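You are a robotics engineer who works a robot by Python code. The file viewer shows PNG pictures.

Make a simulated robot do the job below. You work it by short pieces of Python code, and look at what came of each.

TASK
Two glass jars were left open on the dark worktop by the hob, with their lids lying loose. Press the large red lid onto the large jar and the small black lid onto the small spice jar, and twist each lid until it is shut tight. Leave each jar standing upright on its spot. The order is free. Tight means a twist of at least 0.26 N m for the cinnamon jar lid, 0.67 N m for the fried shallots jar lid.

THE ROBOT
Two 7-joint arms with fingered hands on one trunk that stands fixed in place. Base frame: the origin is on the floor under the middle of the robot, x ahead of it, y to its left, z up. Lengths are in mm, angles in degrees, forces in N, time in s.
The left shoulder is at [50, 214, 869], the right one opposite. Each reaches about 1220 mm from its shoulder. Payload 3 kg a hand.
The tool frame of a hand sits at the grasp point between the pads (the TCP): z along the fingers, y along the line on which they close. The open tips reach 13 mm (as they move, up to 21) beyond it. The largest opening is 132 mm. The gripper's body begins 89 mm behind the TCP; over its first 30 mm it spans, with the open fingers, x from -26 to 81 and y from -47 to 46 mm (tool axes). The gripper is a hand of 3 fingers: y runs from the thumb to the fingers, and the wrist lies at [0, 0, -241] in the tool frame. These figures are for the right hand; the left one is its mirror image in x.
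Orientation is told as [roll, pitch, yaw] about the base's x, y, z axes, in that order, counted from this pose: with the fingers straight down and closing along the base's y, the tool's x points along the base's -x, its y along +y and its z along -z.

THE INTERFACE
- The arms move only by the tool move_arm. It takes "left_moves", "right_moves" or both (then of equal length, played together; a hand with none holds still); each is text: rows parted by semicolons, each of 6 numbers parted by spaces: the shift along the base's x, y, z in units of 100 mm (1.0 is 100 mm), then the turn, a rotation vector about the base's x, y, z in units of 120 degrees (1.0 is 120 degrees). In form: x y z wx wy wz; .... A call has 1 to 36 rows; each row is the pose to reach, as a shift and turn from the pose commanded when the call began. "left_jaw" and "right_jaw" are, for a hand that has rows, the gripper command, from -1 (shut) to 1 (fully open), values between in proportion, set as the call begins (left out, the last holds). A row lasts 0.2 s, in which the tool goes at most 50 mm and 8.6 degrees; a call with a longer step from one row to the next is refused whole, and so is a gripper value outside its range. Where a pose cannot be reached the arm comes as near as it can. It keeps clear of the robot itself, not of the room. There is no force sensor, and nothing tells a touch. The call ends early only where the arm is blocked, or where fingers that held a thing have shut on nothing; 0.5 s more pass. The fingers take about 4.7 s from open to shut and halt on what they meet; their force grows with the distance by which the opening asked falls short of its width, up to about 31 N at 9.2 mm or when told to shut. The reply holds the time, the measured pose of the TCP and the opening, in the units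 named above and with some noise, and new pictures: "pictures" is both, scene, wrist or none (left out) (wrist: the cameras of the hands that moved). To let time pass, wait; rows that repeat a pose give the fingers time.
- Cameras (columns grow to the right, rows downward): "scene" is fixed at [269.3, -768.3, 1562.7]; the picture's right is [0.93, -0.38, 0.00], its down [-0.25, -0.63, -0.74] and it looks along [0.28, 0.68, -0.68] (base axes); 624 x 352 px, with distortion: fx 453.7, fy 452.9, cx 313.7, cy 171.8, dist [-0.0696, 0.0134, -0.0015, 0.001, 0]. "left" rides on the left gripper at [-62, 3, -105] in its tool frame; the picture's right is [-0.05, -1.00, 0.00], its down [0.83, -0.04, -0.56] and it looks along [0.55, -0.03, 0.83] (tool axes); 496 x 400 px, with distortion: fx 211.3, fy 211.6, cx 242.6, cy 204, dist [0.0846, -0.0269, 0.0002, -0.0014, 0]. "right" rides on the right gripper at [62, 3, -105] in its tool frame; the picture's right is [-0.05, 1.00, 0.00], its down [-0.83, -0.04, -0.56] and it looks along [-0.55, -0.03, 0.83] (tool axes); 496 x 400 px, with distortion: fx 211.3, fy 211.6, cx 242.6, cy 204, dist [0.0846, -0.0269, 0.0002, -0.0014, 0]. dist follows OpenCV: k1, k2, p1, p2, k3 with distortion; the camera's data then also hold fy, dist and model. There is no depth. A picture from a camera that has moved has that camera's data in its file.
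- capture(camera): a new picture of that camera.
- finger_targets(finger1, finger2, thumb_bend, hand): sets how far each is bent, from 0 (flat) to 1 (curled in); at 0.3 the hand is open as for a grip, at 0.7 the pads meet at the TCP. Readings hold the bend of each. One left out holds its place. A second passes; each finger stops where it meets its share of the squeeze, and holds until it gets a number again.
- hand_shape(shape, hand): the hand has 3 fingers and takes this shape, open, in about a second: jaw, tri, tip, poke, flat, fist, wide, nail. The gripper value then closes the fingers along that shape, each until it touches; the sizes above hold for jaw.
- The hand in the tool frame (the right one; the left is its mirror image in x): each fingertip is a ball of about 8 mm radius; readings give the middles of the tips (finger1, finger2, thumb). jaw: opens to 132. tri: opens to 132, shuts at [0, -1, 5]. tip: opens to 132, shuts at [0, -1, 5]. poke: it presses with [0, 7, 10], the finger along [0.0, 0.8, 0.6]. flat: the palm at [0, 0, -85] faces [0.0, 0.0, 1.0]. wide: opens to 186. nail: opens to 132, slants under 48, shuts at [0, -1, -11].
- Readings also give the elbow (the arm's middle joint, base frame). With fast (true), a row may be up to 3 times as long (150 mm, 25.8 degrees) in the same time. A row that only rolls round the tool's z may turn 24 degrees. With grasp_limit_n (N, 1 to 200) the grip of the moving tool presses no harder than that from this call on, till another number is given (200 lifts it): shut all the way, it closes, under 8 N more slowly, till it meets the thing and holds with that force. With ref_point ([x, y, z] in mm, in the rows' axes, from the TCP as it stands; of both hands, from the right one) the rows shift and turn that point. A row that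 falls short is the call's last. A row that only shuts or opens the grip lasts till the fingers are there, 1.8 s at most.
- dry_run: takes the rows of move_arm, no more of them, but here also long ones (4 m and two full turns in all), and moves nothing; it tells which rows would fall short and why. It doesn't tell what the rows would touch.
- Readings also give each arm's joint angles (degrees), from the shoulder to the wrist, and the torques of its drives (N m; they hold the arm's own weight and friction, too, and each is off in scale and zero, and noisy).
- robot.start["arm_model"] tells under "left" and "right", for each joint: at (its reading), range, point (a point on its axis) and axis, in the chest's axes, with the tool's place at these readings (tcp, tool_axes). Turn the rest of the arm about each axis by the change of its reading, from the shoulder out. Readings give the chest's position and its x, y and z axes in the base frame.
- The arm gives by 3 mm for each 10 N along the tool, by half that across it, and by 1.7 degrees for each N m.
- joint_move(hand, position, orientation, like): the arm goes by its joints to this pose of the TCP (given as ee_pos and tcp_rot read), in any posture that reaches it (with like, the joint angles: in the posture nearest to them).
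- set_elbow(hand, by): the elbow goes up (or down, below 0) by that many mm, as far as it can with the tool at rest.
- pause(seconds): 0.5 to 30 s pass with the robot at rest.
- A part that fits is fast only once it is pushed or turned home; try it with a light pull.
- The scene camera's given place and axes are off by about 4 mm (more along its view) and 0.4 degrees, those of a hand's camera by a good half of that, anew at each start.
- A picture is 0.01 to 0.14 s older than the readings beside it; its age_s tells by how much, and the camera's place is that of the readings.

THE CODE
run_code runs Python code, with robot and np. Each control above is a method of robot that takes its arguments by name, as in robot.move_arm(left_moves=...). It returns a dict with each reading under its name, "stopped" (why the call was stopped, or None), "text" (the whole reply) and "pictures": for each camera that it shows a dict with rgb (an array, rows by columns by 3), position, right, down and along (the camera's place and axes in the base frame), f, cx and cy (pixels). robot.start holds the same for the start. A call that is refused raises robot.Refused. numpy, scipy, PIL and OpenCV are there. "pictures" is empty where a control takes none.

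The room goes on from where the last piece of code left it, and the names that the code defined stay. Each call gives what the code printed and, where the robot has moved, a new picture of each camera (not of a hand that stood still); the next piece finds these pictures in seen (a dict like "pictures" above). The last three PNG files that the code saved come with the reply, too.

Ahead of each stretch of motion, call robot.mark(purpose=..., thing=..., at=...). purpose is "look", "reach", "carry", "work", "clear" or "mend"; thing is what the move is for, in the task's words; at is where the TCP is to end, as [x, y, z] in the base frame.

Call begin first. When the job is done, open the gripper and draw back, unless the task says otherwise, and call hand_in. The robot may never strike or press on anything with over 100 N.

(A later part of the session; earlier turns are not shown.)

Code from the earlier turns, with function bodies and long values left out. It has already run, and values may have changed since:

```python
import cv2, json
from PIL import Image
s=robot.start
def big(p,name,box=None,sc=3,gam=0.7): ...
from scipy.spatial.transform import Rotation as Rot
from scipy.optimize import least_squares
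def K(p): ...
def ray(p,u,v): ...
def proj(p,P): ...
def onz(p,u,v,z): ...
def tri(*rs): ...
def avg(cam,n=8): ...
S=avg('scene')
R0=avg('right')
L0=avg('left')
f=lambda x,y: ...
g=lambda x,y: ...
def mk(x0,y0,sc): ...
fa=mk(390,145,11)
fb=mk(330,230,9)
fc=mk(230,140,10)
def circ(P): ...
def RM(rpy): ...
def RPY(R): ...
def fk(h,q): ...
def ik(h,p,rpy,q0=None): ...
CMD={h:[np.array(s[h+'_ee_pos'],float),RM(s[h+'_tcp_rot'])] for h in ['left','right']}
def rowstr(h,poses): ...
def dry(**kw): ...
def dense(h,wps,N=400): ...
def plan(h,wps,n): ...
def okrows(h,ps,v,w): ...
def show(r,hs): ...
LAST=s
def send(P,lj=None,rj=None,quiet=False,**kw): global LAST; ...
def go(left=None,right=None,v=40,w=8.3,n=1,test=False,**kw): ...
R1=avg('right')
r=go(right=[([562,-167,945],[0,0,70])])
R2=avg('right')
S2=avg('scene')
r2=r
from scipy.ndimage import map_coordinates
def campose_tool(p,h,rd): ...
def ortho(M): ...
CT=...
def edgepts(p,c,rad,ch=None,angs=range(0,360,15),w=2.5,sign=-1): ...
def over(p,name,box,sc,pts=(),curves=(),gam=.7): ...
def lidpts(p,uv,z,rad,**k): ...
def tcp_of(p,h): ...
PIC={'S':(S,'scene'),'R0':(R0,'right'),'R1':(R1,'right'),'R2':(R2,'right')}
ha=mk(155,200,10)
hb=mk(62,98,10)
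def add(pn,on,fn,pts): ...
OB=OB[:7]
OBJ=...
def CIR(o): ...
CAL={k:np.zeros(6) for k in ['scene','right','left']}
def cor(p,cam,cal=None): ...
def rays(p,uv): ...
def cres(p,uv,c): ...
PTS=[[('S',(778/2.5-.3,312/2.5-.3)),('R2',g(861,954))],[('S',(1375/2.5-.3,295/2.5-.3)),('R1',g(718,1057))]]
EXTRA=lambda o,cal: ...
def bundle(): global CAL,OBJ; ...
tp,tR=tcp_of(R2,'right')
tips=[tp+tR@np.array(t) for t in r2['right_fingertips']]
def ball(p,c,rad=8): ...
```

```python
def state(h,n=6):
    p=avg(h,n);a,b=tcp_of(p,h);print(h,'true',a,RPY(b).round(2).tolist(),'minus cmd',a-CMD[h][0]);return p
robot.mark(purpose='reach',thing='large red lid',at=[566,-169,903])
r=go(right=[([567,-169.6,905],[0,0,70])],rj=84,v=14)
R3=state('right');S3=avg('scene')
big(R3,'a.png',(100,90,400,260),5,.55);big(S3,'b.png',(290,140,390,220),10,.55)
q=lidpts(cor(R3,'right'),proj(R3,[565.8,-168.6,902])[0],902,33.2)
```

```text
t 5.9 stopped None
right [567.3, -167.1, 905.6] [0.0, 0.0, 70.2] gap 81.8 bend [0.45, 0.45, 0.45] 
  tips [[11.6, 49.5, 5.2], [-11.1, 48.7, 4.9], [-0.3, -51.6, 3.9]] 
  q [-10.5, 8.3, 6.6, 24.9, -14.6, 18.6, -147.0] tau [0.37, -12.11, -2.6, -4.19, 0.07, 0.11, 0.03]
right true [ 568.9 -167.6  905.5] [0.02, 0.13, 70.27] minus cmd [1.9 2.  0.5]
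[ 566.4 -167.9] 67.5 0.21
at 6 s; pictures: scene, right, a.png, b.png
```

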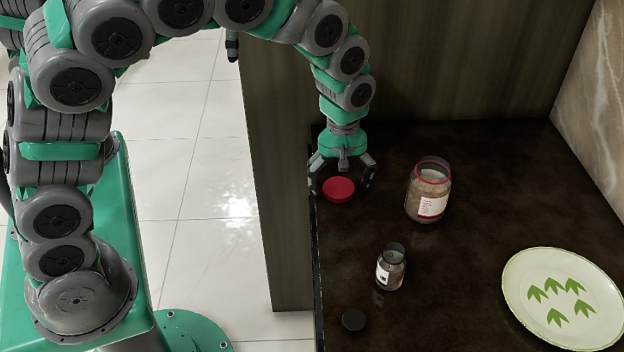

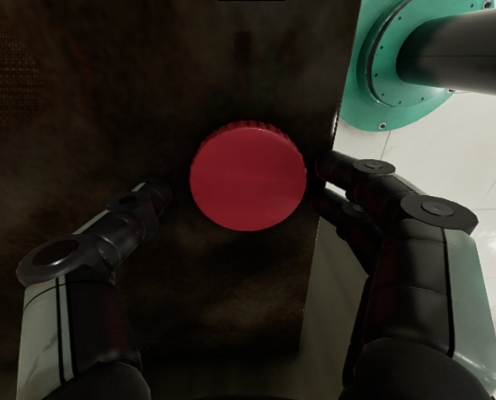

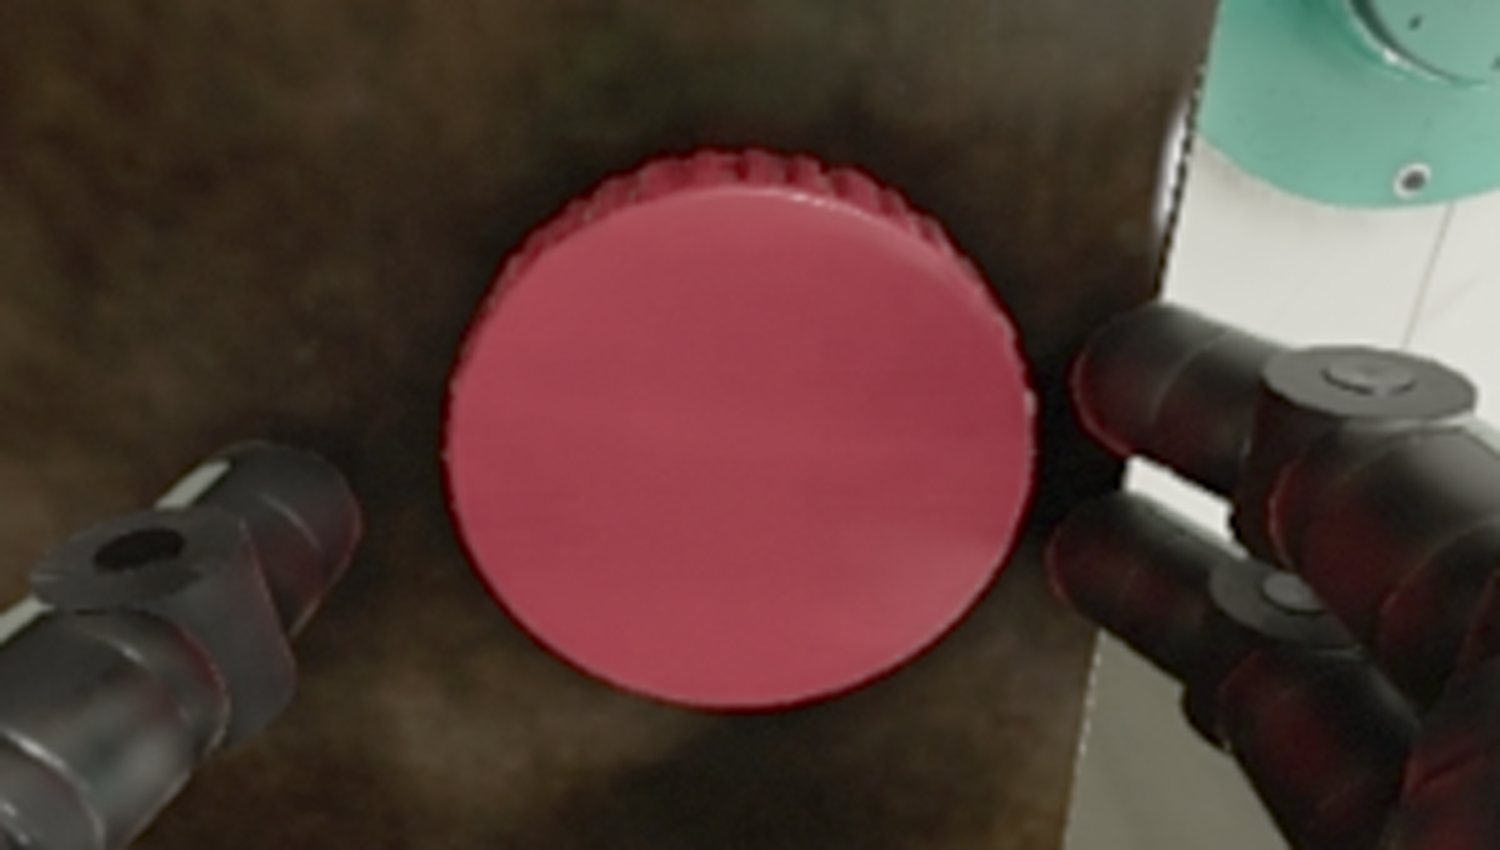

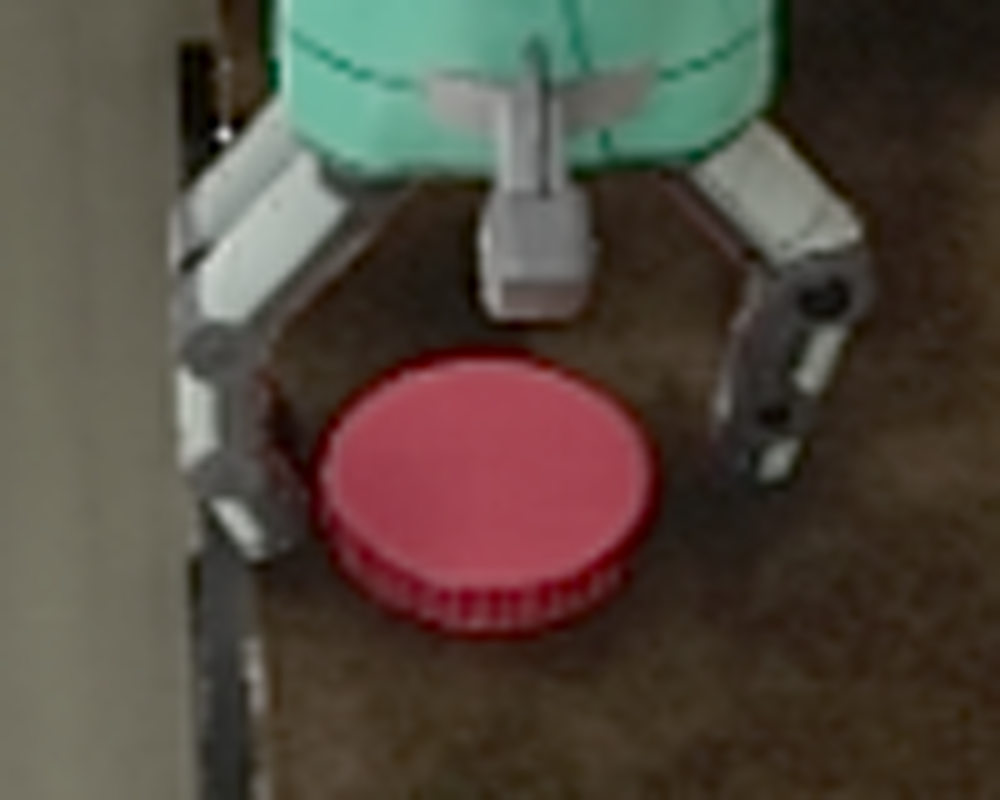

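```python
Sc=cor(S,'scene')
def track(pa,pb,uv,hw=8,guess=(0,0)):
    a=pa['rgb'].astype(float).mean(2);b=pb['rgb'].astype(float).mean(2)
    yy,xx=np.mgrid[-hw:hw+1,-hw:hw+1];T=map_coordinates(a,[yy+uv[1],xx+uv[0]],order=3)
    def e(x): return (x[2]*map_coordinates(b,[yy*x[3]+uv[1]+x[1],xx*x[3]+uv[0]+x[0]],order=3)-T).ravel()
    return least_squares(e,[*guess,1,1],loss='soft_l1',f_scale=5).x
c2=R2['position'];c3=R3['position']
with np.printoptions(precision=2):
    u2=proj(Sc,c2)[0];print(u2,proj(Sc,c3)[0]-u2,proj(Sc,c2+[5,-2.6,-40])[0]-u2)
    print(track(S2,S3,(340,149),5,(3.5,16)))
    print(track(S2,S3,(340,134),8,(3.5,16)))
    print(c3,seen['right']['position'])
    for p in (R2,R3):
        pc=cor(p,'right');qq=edgepts(pc,np.array([566,-168.3,902]),33.3,w=1.5);print(circ([onz(pc,*a,902) for a in qq]))
over(R3,'a.png',(180,110,320,240),8,qq)
print(LAST['text'])
```

```text
[339.22 152.11] [ 3.51 15.1 ] [ 2.34 17.04]
[ 3.37 16.31  0.91  0.93]
[ 2.91 15.75  1.01  0.95]
[ 545.3 -224.7 1010.6] [ 545.3 -224.7 1010.6]
(array([ 565.75, -168.66]), np.float64(66.5), 0.23)
(array([ 566.39, -167.84]), np.float64(67.4), 0.21)
time_s: 5.9
left_ee_pos: [436.5, -23.8, 1199.5]
left_tcp_rot: [0.0, 0.0, -29.1]
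left_finger_gap: 131.9
left_shape: jaw
left_bend: [0.3, 0.3, 0.3]
left_fingertips: [[-12.5, 73.9, 4.8], [11.7, 74.6, 5.3], [-0.5, -75.1, 4.3]]
left_joint angles: [-28.9, 3.3, -1.5, 16.2, 3.1, 35.1, 91.0]
left_joint torques: [0.27, -10.9, 0.59, -5.14, -0.07, -0.05, 0.12]
left_elbow: [220.6, 102.7, 1490.4]
right_ee_pos: [567.3, -167.1, 905.6]
right_tcp_rot: [0.0, 0.0, 70.2]
right_finger_gap: 81.8
right_shape: jaw
right_bend: [0.45, 0.45, 0.45]
right_fingertips: [[11.6, 49.5, 5.2], [-11.1, 48.7, 4.9], [-0.3, -51.6, 3.9]]
right_joint angles: [-10.5, 8.3, 6.6, 24.9, -14.6, 18.6, -147.0]
right_joint torques: [0.37, -12.11, -2.6, -4.19, 0.07, 0.11, 0.03]
right_elbow: [385.5, -211.1, 1356.3]
right joints allow a turn about the tool's z of: [180.0, -40.0]
chest position: [0.8, -0.2, 953.3]
chest axes: [[1.0, 0.0, 0.0], [0.0, 1.0, 0.0], [0.0, 0.0, 1.0]]
at 6 s; pictures: a.png
```

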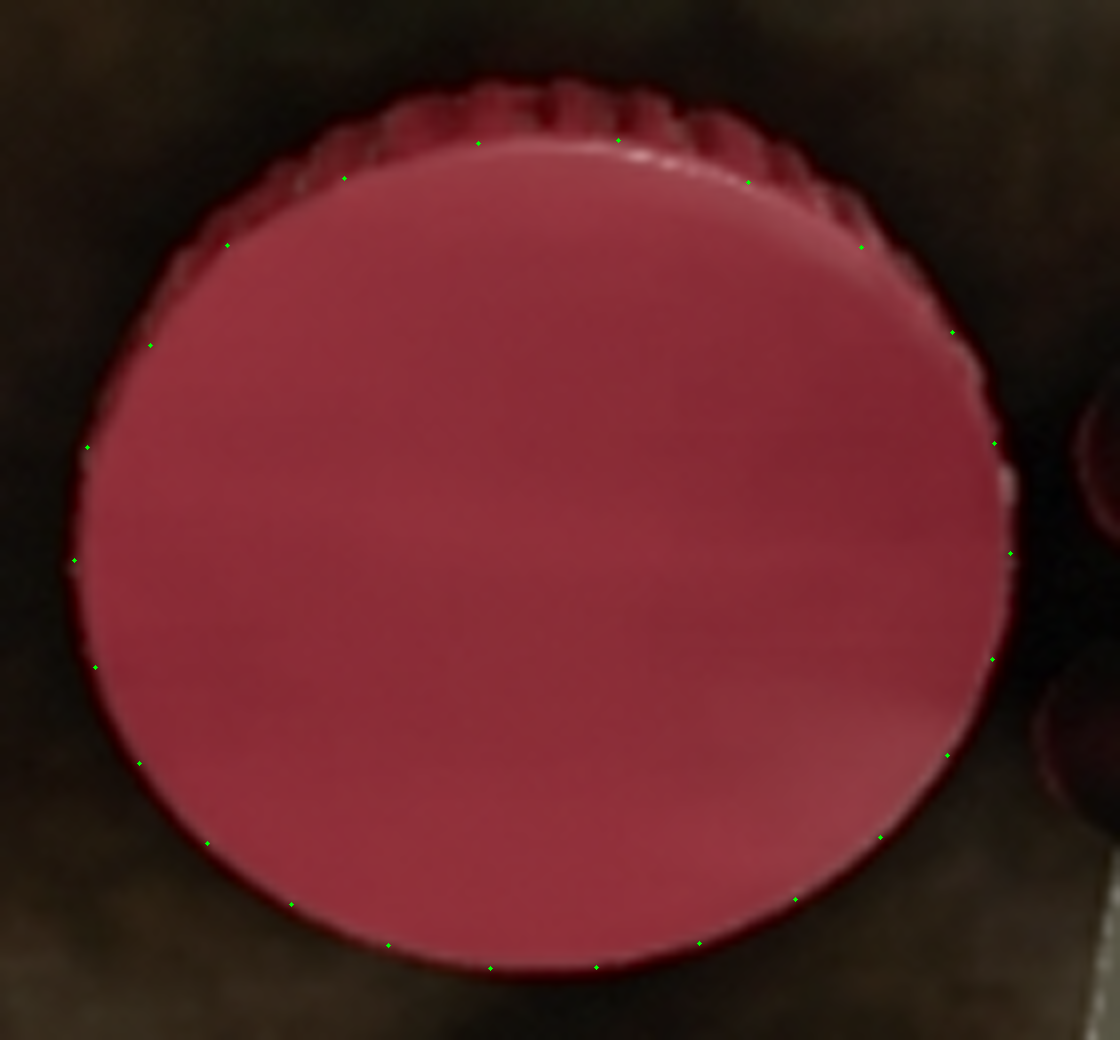

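```python
robot.mark(purpose='reach',thing='large red lid',at=[565,-169,902])
pz=(np.array([564.7,-169.6,902.6]),RM([0,0,70]))
r=send({'right':[pz]*2},rj=76,quiet=True)
r=send({'right':[pz]},rj=0,grasp_limit_n=20)
R4=state('right');S4=avg('scene')
big(R4,'a.png',(100,90,400,260),5,.55);big(S4,'b.png',(290,140,390,220),10,.55)
```

```text
t 8.2 stopped None
right [566.0, -167.6, 902.8] [-0.1, 0.0, 70.2] gap 57.7 bend [0.52, 0.52, 0.53] 
  tips [[11.8, 36.6, 5.2], [-11.9, 37.7, 4.7], [0.1, -37.7, 3.7]] 
  q [-10.4, 8.2, 6.5, 25.1, -14.6, 18.4, -146.9] tau [0.27, -10.48, -2.09, -2.14, 0.03, 0.43, 0.0]
right true [ 565.8 -168.7  903. ] [-0.09, 0.07, 70.13] minus cmd [1.1 0.9 0.4]
at 8 s; pictures: scene, right, a.png, b.png
```

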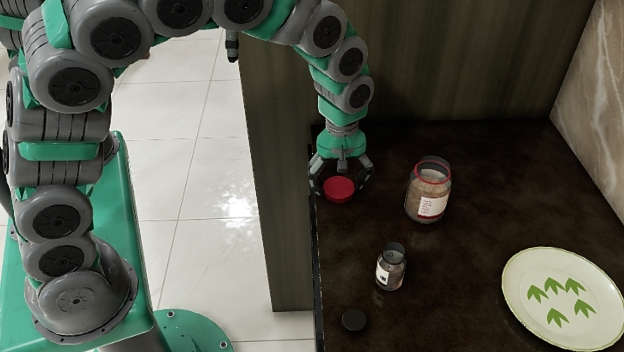

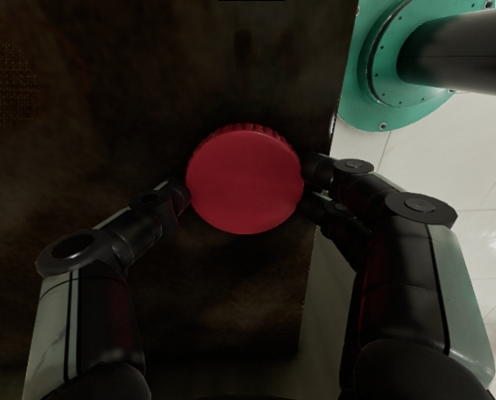

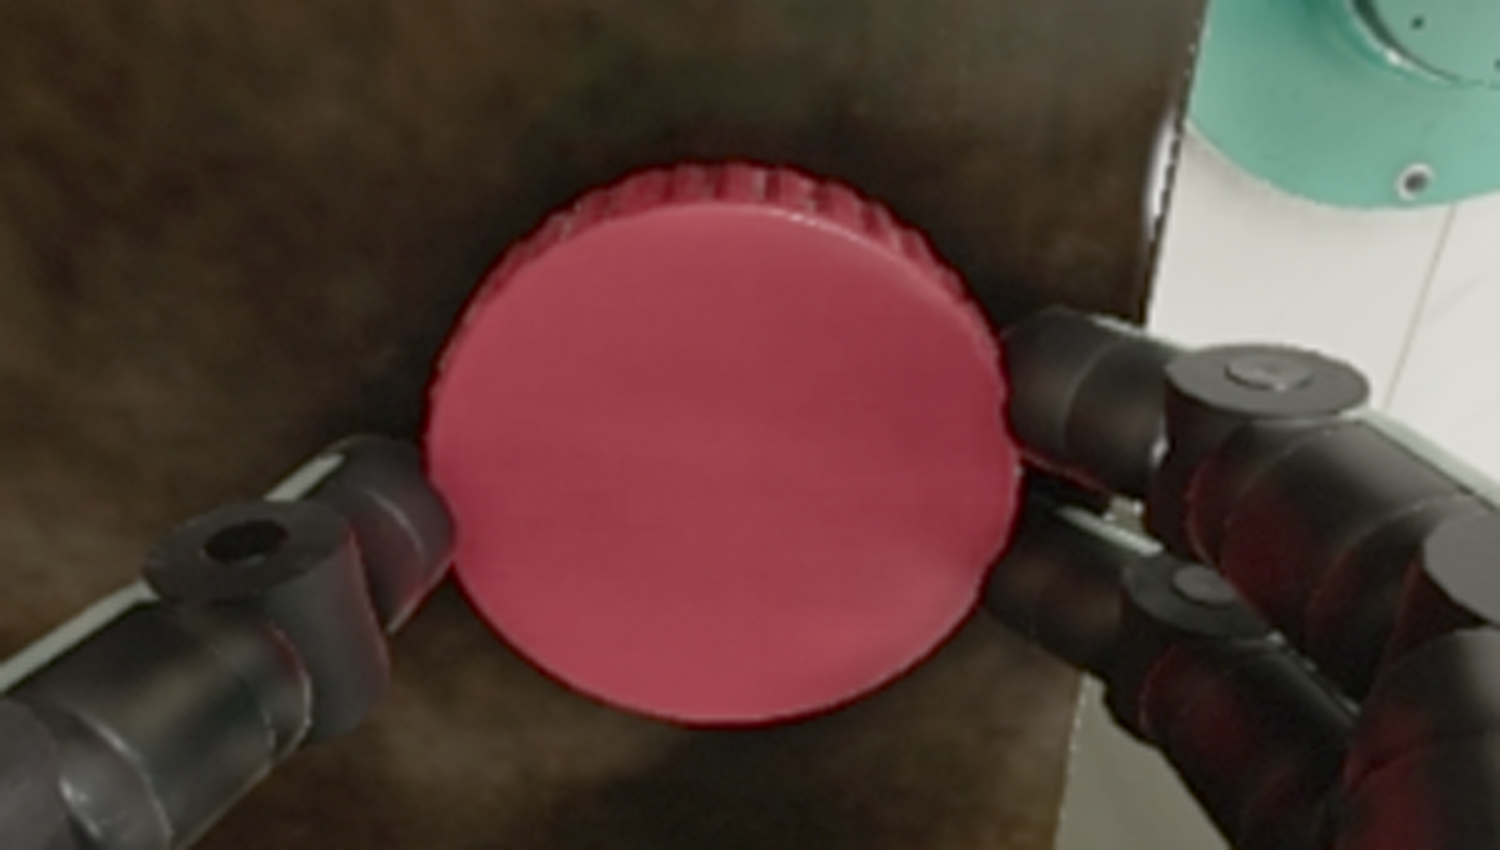

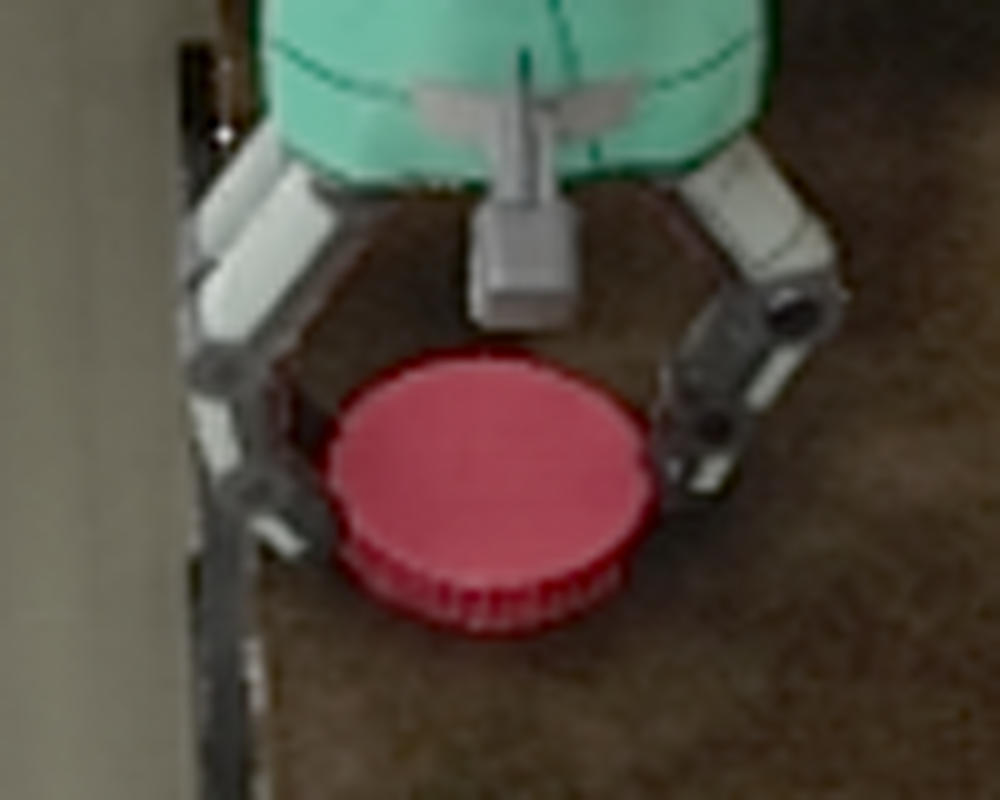

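```python
def intool(p,h):
    q=dict(p);q['position']=CT[h][0].copy();q['right'],q['down'],q['along']=CT[h][1].T;return cor(q,h)
def ring(c,rad,n=(0,0,1),N=72):
    n=np.array(n,float);n/=np.linalg.norm(n);a=np.cross([0,1,0],n);a/=np.linalg.norm(a);b=np.cross(n,a)
    return np.array([np.array(c)+rad*(a*np.cos(t)+b*np.sin(t)) for t in np.linspace(0,2*np.pi,N,endpoint=False)])
def fitlid(p,rad,c0,angs,w=2.5):
    pt=intool(p,'right');c=np.array(c0,float)
    for ww in (w,1.5):
        q=edgepts(pt,c,rad,w=ww,angs=angs);d=rays(pt,q)
        def e(x):
            n=np.array([x[3],x[4],1]);t=((x[:3]-pt['position'])@n)/(d@n);P=pt['position']+d*t[:,None];return np.linalg.norm(P-x[:3],axis=1)-rad
        r_=least_squares(e,[*c,0,0],loss='soft_l1',f_scale=.2);c=r_.x[:3]
    print('lid in tool',c.round(2).tolist(),'tilt',np.degrees(r_.x[3:]).round(2).tolist(),'rms',r_.fun.std().round(2));return c,q,pt
AN=[a for a in range(0,360,5) if not(55<a<125 or 250<a<290)]
fitlid(R2,33.25,[0,-5,41],AN);fitlid(R3,33.25,[1.5,2.3,2],AN)
c,q,pt=fitlid(R4,33.25,[1,0,1],AN)
over(R4,'a.png',(140,110,360,245),7,q,[ball(pt,np.array(t)) for t in LAST['right_fingertips']]+[ring(c+[0,0,13.5],33.6)],gam=.5)
over(R3,'b.png',(120,110,360,245),6,[],[ball(pt,np.array(t)) for t in [[11.6, 49.5, 5.2], [-11.1, 48.7, 4.9], [-0.3, -51.6, 3.9]]],gam=.5)
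```

```text
lid in tool [0.8, -5.35, 40.85] tilt [0.32, -0.33] rms 0.2
lid in tool [2.1, 2.46, 1.59] tilt [0.37, -0.22] rms 0.21
lid in tool [1.42, 0.25, -0.82] tilt [0.71, 1.36] rms 0.24
Traceback (most recent call last):
  File "code16", line 18, in <module>
    over(R4,'a.png',(140,110,360,245),7,q,[ball(pt,np.array(t)) for t in LAST['right_fingertips']]+[ring(c+[0,0,13.5],33.6)],gam=.5)
    ~~~~^^^^^^^^^^^^^^^^^^^^^^^^^^^^^^^^^^^^^^^^^^^^^^^^^^^^^^^^^^^^^^^^^^^^^^^^^^^^^^^^^^^^^^^^^^^^^^^^^^^^^^^^^^^^^^^^^^^^^^^^^^^^
  File "code11", line 25, in over
    for q in T(c): cv2.circle(im,(int(q[0]),int(q[1])),1,(0,255,255),-1)
             ~^^^
  File "code11", line 22, in <lambda>
    T=lambda q:np.round((np.array(q)-box[:2]+.5)*sc-.5).astype(np.int32)
                         ~~~~~~~~~~~^~~~~~~~
ValueError: operands could not be broadcast together with shapes (72,3) (2,)
at 8 s; pictures: none, as the robot has not moved
```

```python
over(R4,'a.png',(140,110,360,245),7,q,[ball(pt,np.array(t)) for t in LAST['right_fingertips']]+[proj(pt,ring(c+[0,0,13.5],33.6))],gam=.5)
BJ=np.array([700.6,-282.2]);az=-38;dv=np.array([np.cos(np.radians(az)),np.sin(np.radians(az))])
Rw=[([566,-171,950],[0,0,70]),([610,-225,1030],[0,0,70]),([700,-283,1045],[0,0,70])]
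go(right=Rw,test=True)
Lw=[([480,-50,1160],[0,-20,-31]),([570,-140,1060],[0,-52,-35]),([*(BJ-75*dv),962],[0,-78,az])]
go(right=Rw,left=Lw,test=True)
```

```text
rows 9
every row is in reach
rows 14
every row is in reach
at 8 s; pictures: scene, a.png
```

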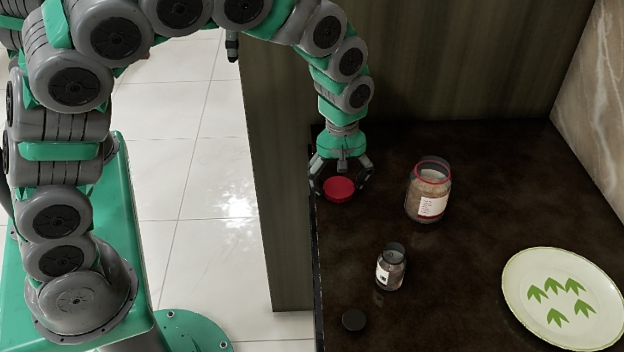

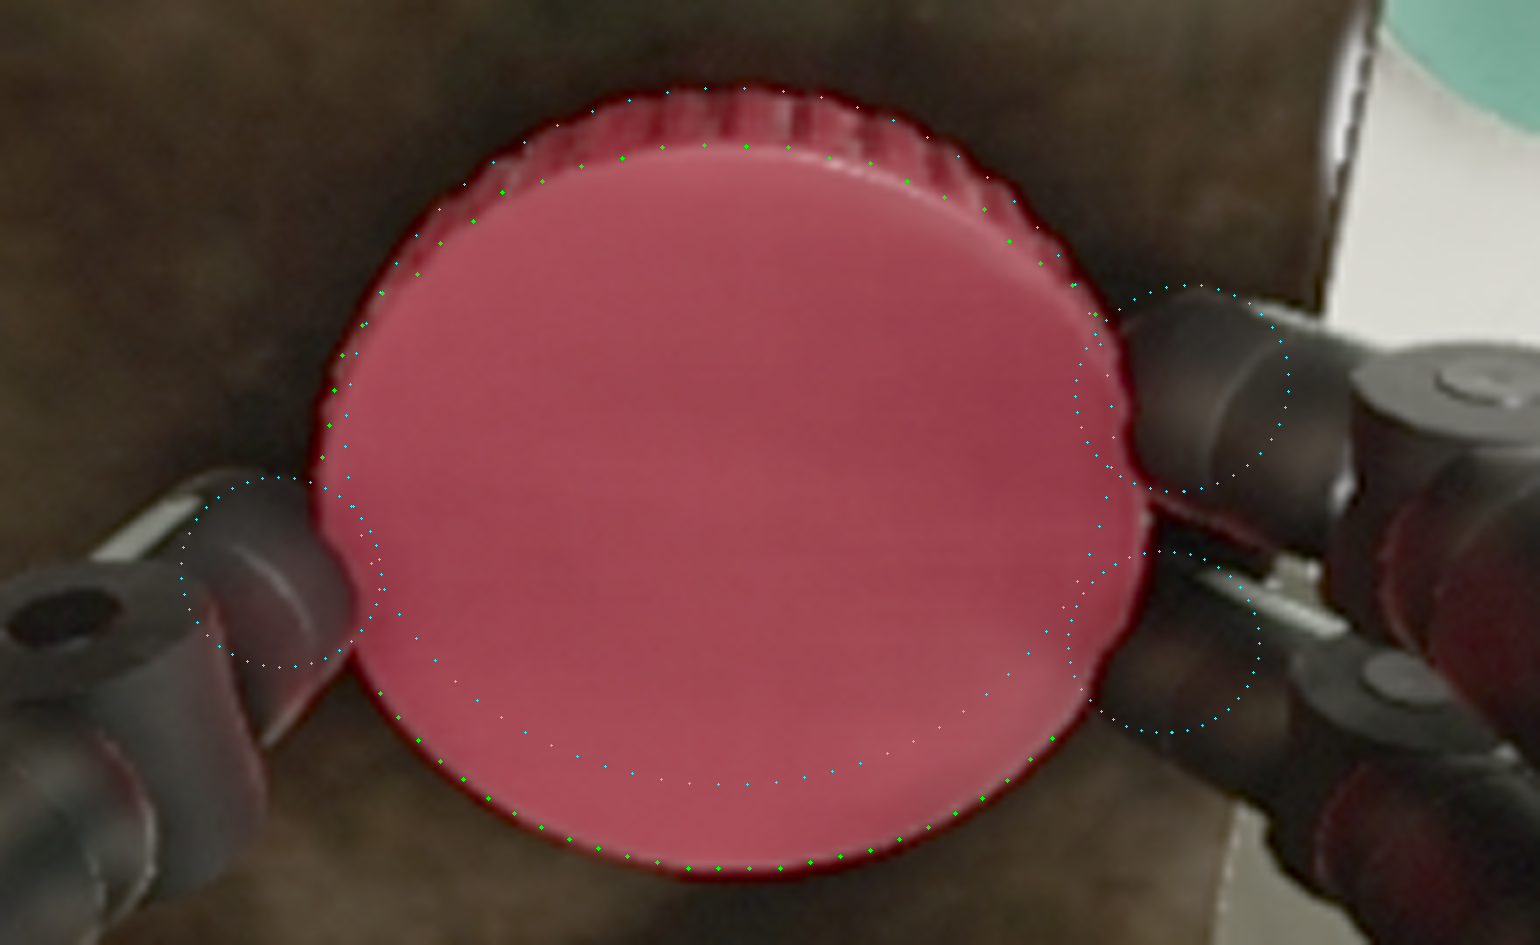

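```python
Rw=[([566,-171,950],[0,0,70]),([610,-225,1032],[0,0,70]),([700,-283,1045],[0,0,70])]
Lw=[([480,-50,1160],[0,-20,-31]),([570,-140,1060],[0,-52,-35]),([*(BJ-70*dv),950],[0,-79,az])]
pr=plan('right',Rw,13);pl=plan('left',Lw,17);pr+=[pr[-1]]*4
assert okrows('right',pr,45,8.5) and okrows('left',pl,45,8.5)
d=dry(right=pr,left=pl)
if 'every row' in d['text']:
    robot.mark(purpose='carry',thing='large red lid',at=[700,-283,1045])
    r=send({'right':pr,'left':pl})
    R5=state('right');L5=state('left');S5=avg('scene')
    fitlid(R5,33.25,[1.4,.2,-.8],AN)
    big(R5,'a.png',(100,60,400,260),5,.55);big(S5,'b.png',(350,70,480,240),6,.55);big(L5,'c.png',None,3,.6)
```

```text
every row is in reach
t 12.0 stopped None
right [699.1, -282.4, 1044.1] [-0.1, 0.0, 70.2] gap 57.4 bend [0.52, 0.53, 0.53] 
  tips [[11.8, 36.6, 5.2], [-11.9, 37.7, 4.7], [0.1, -37.7, 3.7]] 
  q [-10.5, 13.8, 10.3, 9.6, -15.6, 32.7, -165.9] tau [-0.23, -14.81, -5.24, -5.34, 0.13, -0.05, -0.03]
left [645.5, -240.2, 951.3] [0.3, -78.9, -38.6] gap 131.9 bend [0.3, 0.3, 0.3] 
  tips [[-12.5, 73.9, 4.8], [11.7, 74.6, 5.3], [-0.5, -75.1, 4.3]] 
  q [-37.4, 11.8, 3.6, 33.1, -4.0, -22.2, 84.9] tau [0.54, -16.91, -0.09, -3.64, -0.32, -0.79, 0.1]
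right true [ 699.8 -283.1 1045.4] [-0.07, 0.08, 70.11] minus cmd [-0.2 -0.1  0.4]
left true [ 645.5 -240.2  952.9] [0.48, -78.91, -38.63] minus cmd [ 0.  -1.1  2.9]
lid in tool [2.26, -0.12, -2.03] tilt [1.63, 2.11] rms 0.31
at 12 s; pictures: scene, right, left, a.png, b.png, c.png
```

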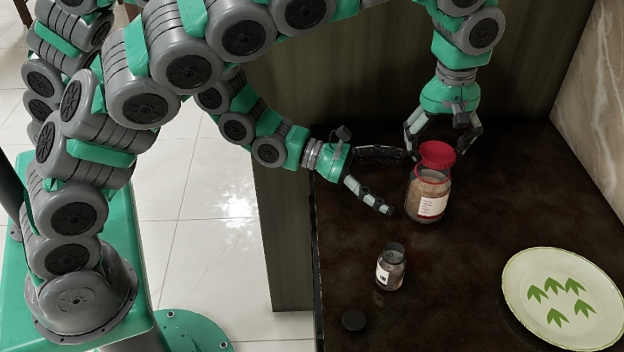

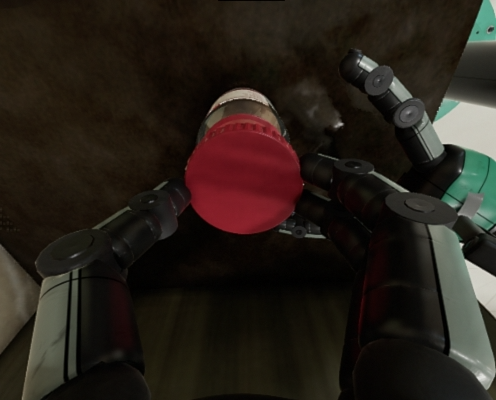

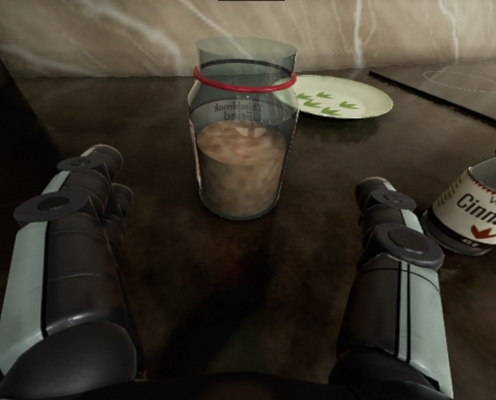

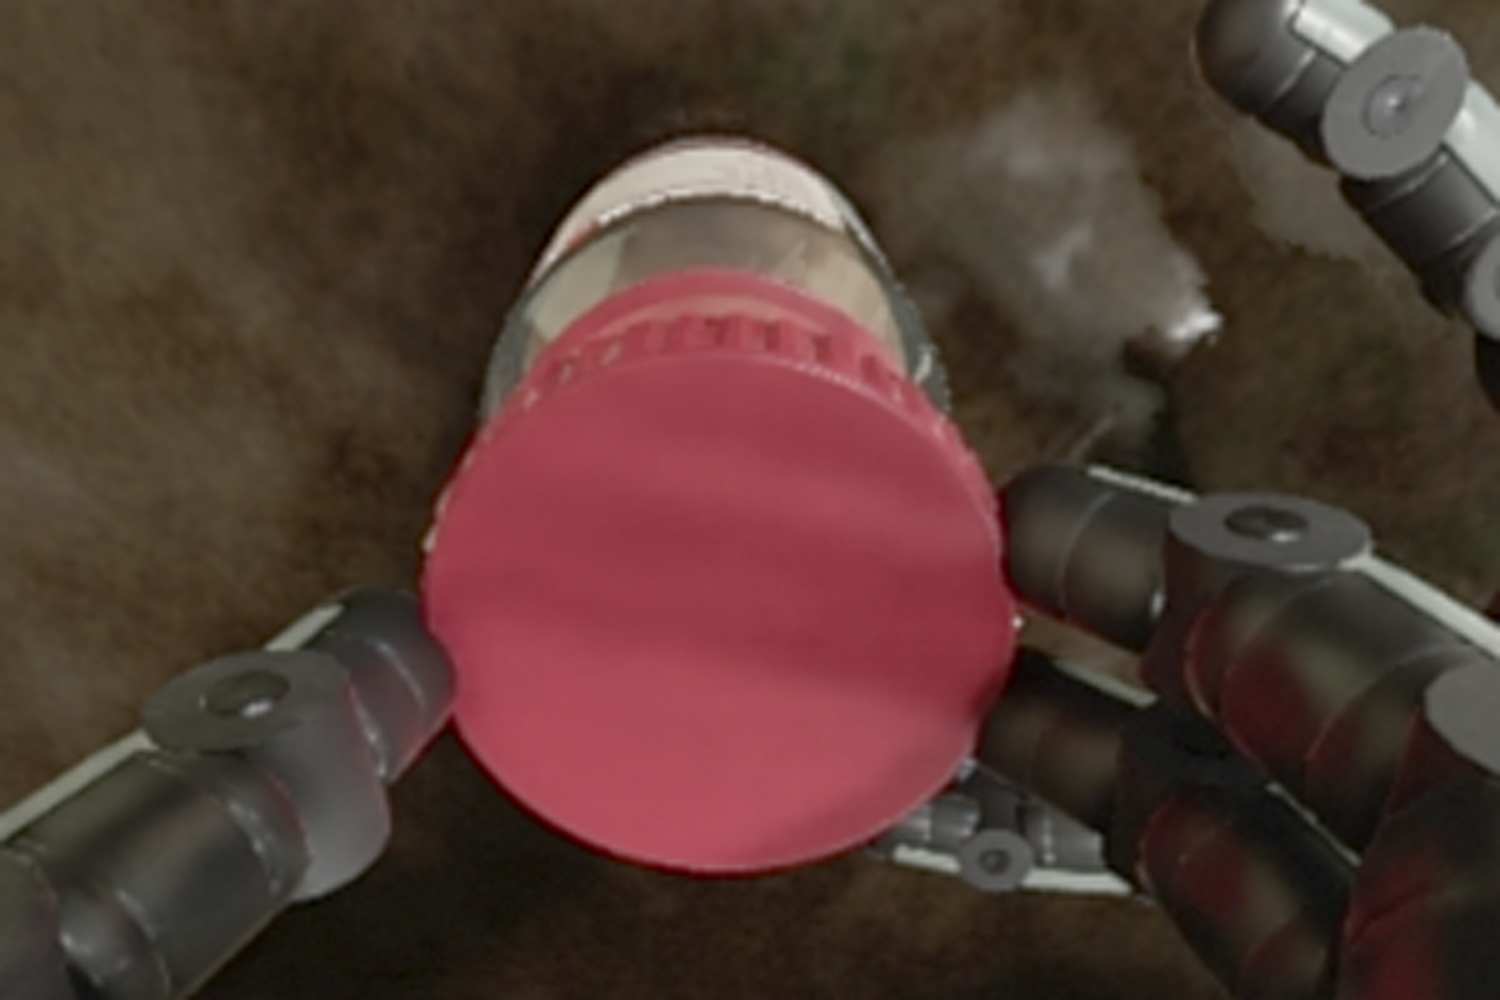

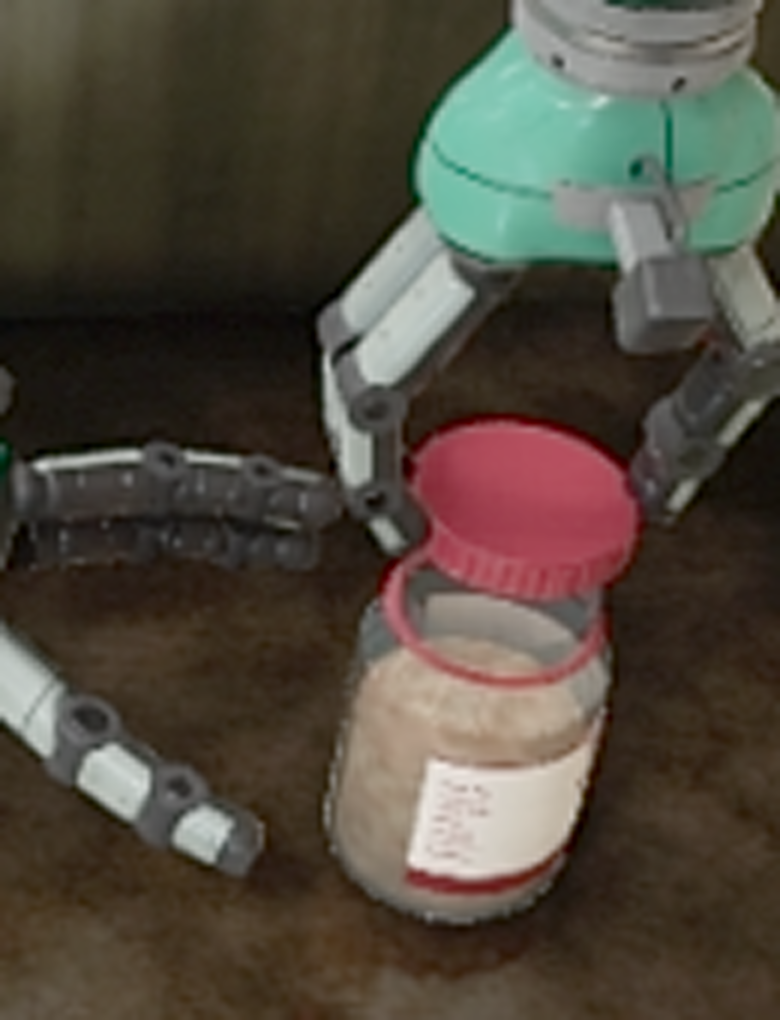

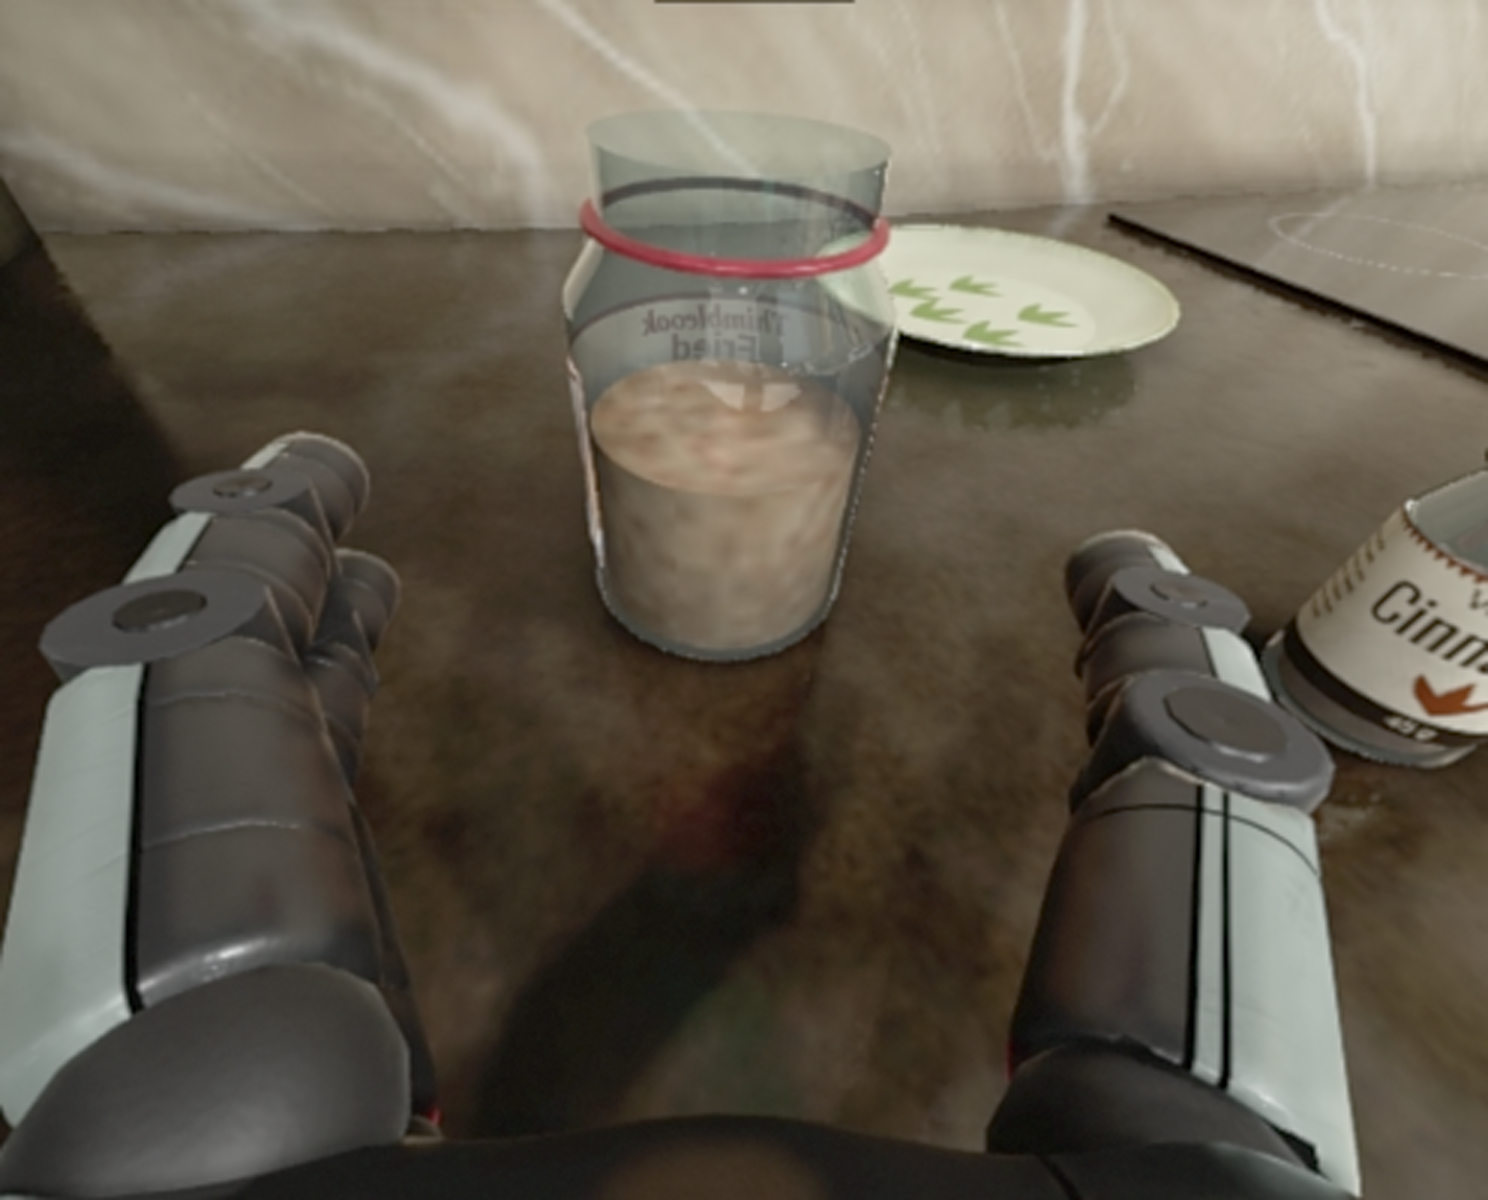

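```python
r5=LAST
PIC.update(L5=(L5,'left'),R5=(R5,'right'),S5=(S5,'scene'),R3=(R3,'right'))
OB.append(('R3','redtop',qq))
add('L5','bigtop',g,[(585,132),(610,117),(660,110),(720,109),(790,114),(850,127),(891,152),(865,166),(800,171),(730,169),(660,161),(610,149)])
add('L5','bigring',g,[(579,215),(600,238),(660,260),(740,269),(820,264),(870,250),(891,232),(650,183),(730,180),(810,190)])
add('L5','bigbase',g,[(597,590),(615,622),(660,650),(720,662),(780,653),(822,625)])
add('L5','smallbase',g,[(1260,665),(1350,752),(1410,768),(1460,760)])
add('R5','bigring',mk(100,60,5),[(560,335),(620,290),(710,268),(800,283),(870,325)])
OB.append(('S5','held',lidpts(cor(S5,'scene'),mk(350,70,6)(526,492),1046,33.25,angs=[a for a in range(0,360,10) if not (135<a<190 or 325<a<355)])))
OB.append(('R5','held',fitlid(R5,33.25,[1.4,.2,-.8],AN,w=1.3)[1]))
OBJ.update(hx=700,hy=-283,hz=1046)
CIR0=CIR
def CIR(o): return dict(CIR0(o),held=(o['hx'],o['hy'],o['hz'],o['redr']))
DP={}
def bundle():
    global CAL,OBJ,DP
    ks=list(OBJ);hp=[k for k,v in PIC.items() if v[1]!='scene'];n=len(ks)
    def un(x): return dict(zip(ks,x[18:18+n])),dict(scene=x[:6],right=x[6:12],left=x[12:18]),dict(zip(hp,x[18+n:].reshape(-1,3)))
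    def e(x):
        o,cal,dp=un(x);C=CIR(o);P={k:cor(*v,cal) for k,v in PIC.items()}
        for k in hp:P[k]['position']=P[k]['position']+dp[k]
        out=[cres(P[a],uv,C[b])/(0.3*np.sqrt(max(1,len(uv)/5)))*(0.4 if 'base' in b or 'ring' in b else 1) for a,b,uv in OB]
        for ob in PTS:
            X=np.mean([onz(P[a],*uv,o['zt']) for a,uv in ob],0);out+=[(proj(P[a],X)[0]-uv)/1. for a,uv in ob]
        out+=[x[:6]/[3,3,5,.3,.3,.3],x[6:12]/[1.2,1.2,1.8,.17,.17,.17],x[12:18]/[1.6,1.6,2.5,.17,.17,.17],x[18+n:]/.9]+EXTRA(o,cal)
        return np.concatenate(out)
    r=least_squares(e,np.r_[CAL['scene'],CAL['right'],CAL['left'],[OBJ[k] for k in ks],np.zeros(3*len(hp))],loss='soft_l1',jac='3-point')
    OBJ,CAL,DP=un(r.x);sd=np.sqrt(np.diag(np.linalg.pinv(r.jac.T@r.jac)))
    print('cost',r.cost,len(r.fun));print({k:v.round(2).tolist() for k,v in CAL.items()},DP);print(', '.join('%s %.1f±%.1f'%(k,OBJ[k],d) for k,d in zip(ks,sd[18:])))
bundle()
C=CIR(OBJ)
def pc_(k):
    p=cor(*PIC[k]);p['position']=p['position']+DP.get(k,0);return p
lt=intool(L5,'left')
over(L5,'a.png',(70,20,400,240),4,[],[proj(pc_('L5'),ring(C[k][:3],C[k][3])) for k in ['bigtop','bigring','bigbase']]+[ball(lt,np.array(t)) for t in LAST['left_fingertips']])
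over(S5,'b.png',(395,125,470,230),10,OB[-2][2],[proj(pc_('S5'),ring(C[k][:3],C[k][3])) for k in ['held','bigring','bigbase']])
```

```text
[ 697.8 -285.2] 66.0 0.96
lid in tool [1.89, 0.05, -1.41] tilt [1.19, 1.78] rms 0.27
cost 52.724639848276816 444
{'scene': [1.36, -0.06, 1.55, -0.21, -0.19, 0.2], 'right': [0.32, 0.09, -0.01, -0.07, -0.11, 0.25], 'left': [0.38, 0.1, -0.17, 0.33, -0.18, 0.0]} {'R0': array([0.1, 0. , 0.2]), 'R1': array([-0.1, -0. ,  0.2]), 'R2': array([ 0. , -0. ,  0.7]), 'L5': array([-0.1, -0.1, -0. ]), 'R5': array([ 0.2,  0.1, -0.5]), 'R3': array([-0.3, -0. , -0.7])}
redx 565.4±0.8, redy -168.6±0.8, redz 902.7±1.6, redr 33.2±0.2, redr2 33.6±0.4, blkx 464.2±1.0, blky -451.9±1.0, blkz 903.0±1.6, blkr 19.3±0.1, zt 890.3±1.6, bx 700.3±1.1, by -282.0±0.9, bzr 996.3±1.4, brr 33.5±0.3, bzt 1009.9±1.4, brt 30.2±0.2, brb 39.1±0.6, sx 556.3±0.9, sy -400.9±0.9, szt 976.8±1.5, srt 16.7±0.2, szr 962.6±1.6, srr 18.7±0.3, srb 23.6±0.4, hx 698.8±1.1, hy -284.4±1.0, hz 1045.4±1.5
at 12 s; pictures: a.png, b.png
```

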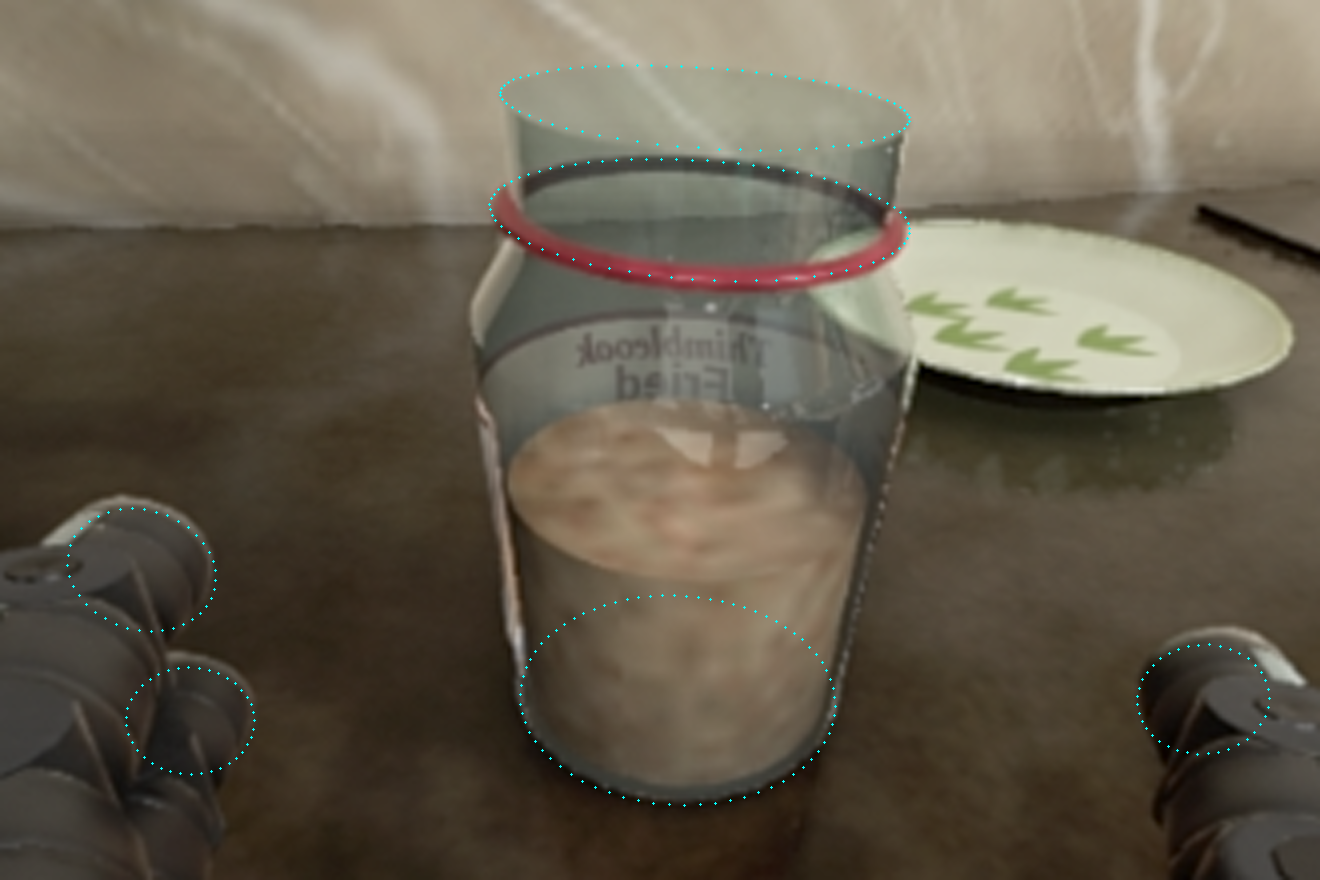

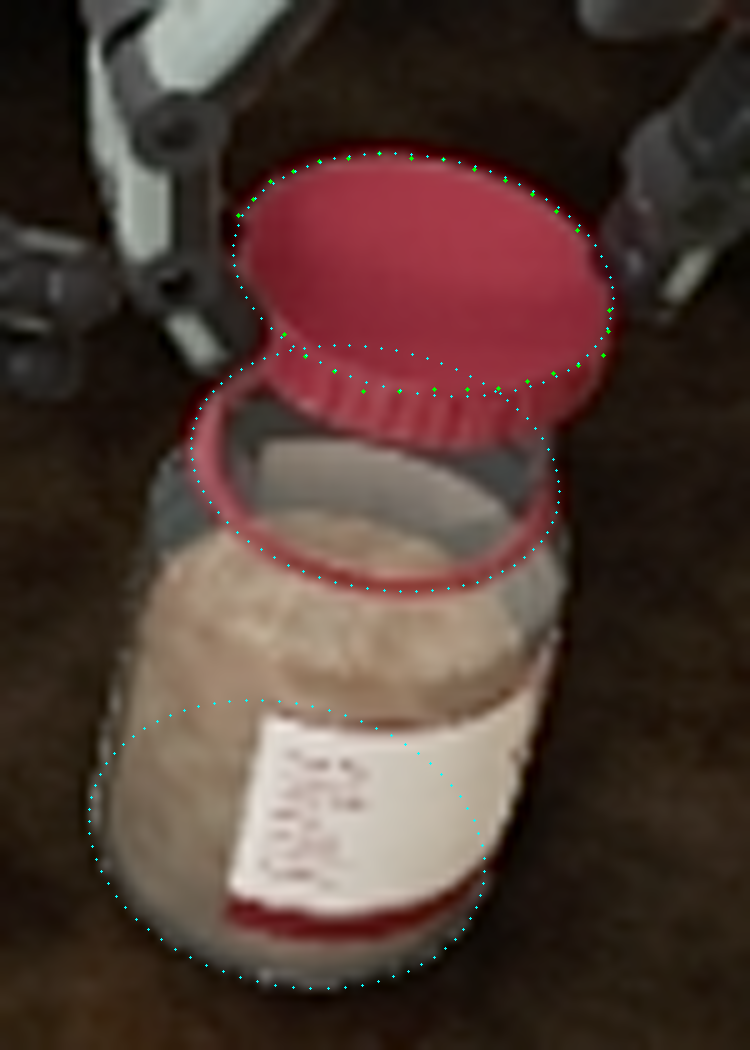

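```python
BJ=np.array([OBJ['bx'],OBJ['by']])
Lg=([*(BJ-3*dv+[0,1.0]),932],[0,-79,az])
Rh=(CMD['right'][0],[0,0,70])
d=dry(left=[Lg]*5,right=[Rh]+[([701,-281,1010],[0,0,y]) for y in (70,-30,-130,-235)])
robot.mark(purpose='reach',thing='large jar',at=[float(a) for a in Lg[0]])
r=go(left=[Lg],lj=96,v=22)
L6=state('left');S6=avg('scene');R6=state('right')
big(L6,'a.png',None,3,.6);big(R6,'b.png',None,3,.6)
```

```text
right hand would fall short: row 4, 5 (row 4: joint 6, 7 at its end (1 is at the shoulder); short by 3.0 mm and 135.0 degrees; another posture of the arm reaches the last pose)
t 13.3 stopped None
left [699.0, -279.3, 934.2] [0.4, -78.8, -38.6] gap 91.8 bend [0.44, 0.44, 0.41] 
  tips [[-12.5, 51.2, 6.2], [11.9, 50.3, 6.1], [0.4, -52.7, 5.3]] 
  q [-38.7, 14.7, 4.4, 29.1, -4.9, -19.7, 85.2] tau [-0.58, -17.51, -0.02, -3.71, -0.19, -0.89, 0.04]
left true [ 699.  -279.6  934.9] [0.39, -78.81, -38.58] minus cmd [ 1.1 -0.5  2.9]
right true [ 699.8 -283.  1045.4] [-0.06, 0.07, 70.11] minus cmd [-0.2  0.   0.4]
at 13 s; pictures: scene, left, a.png, b.png
```

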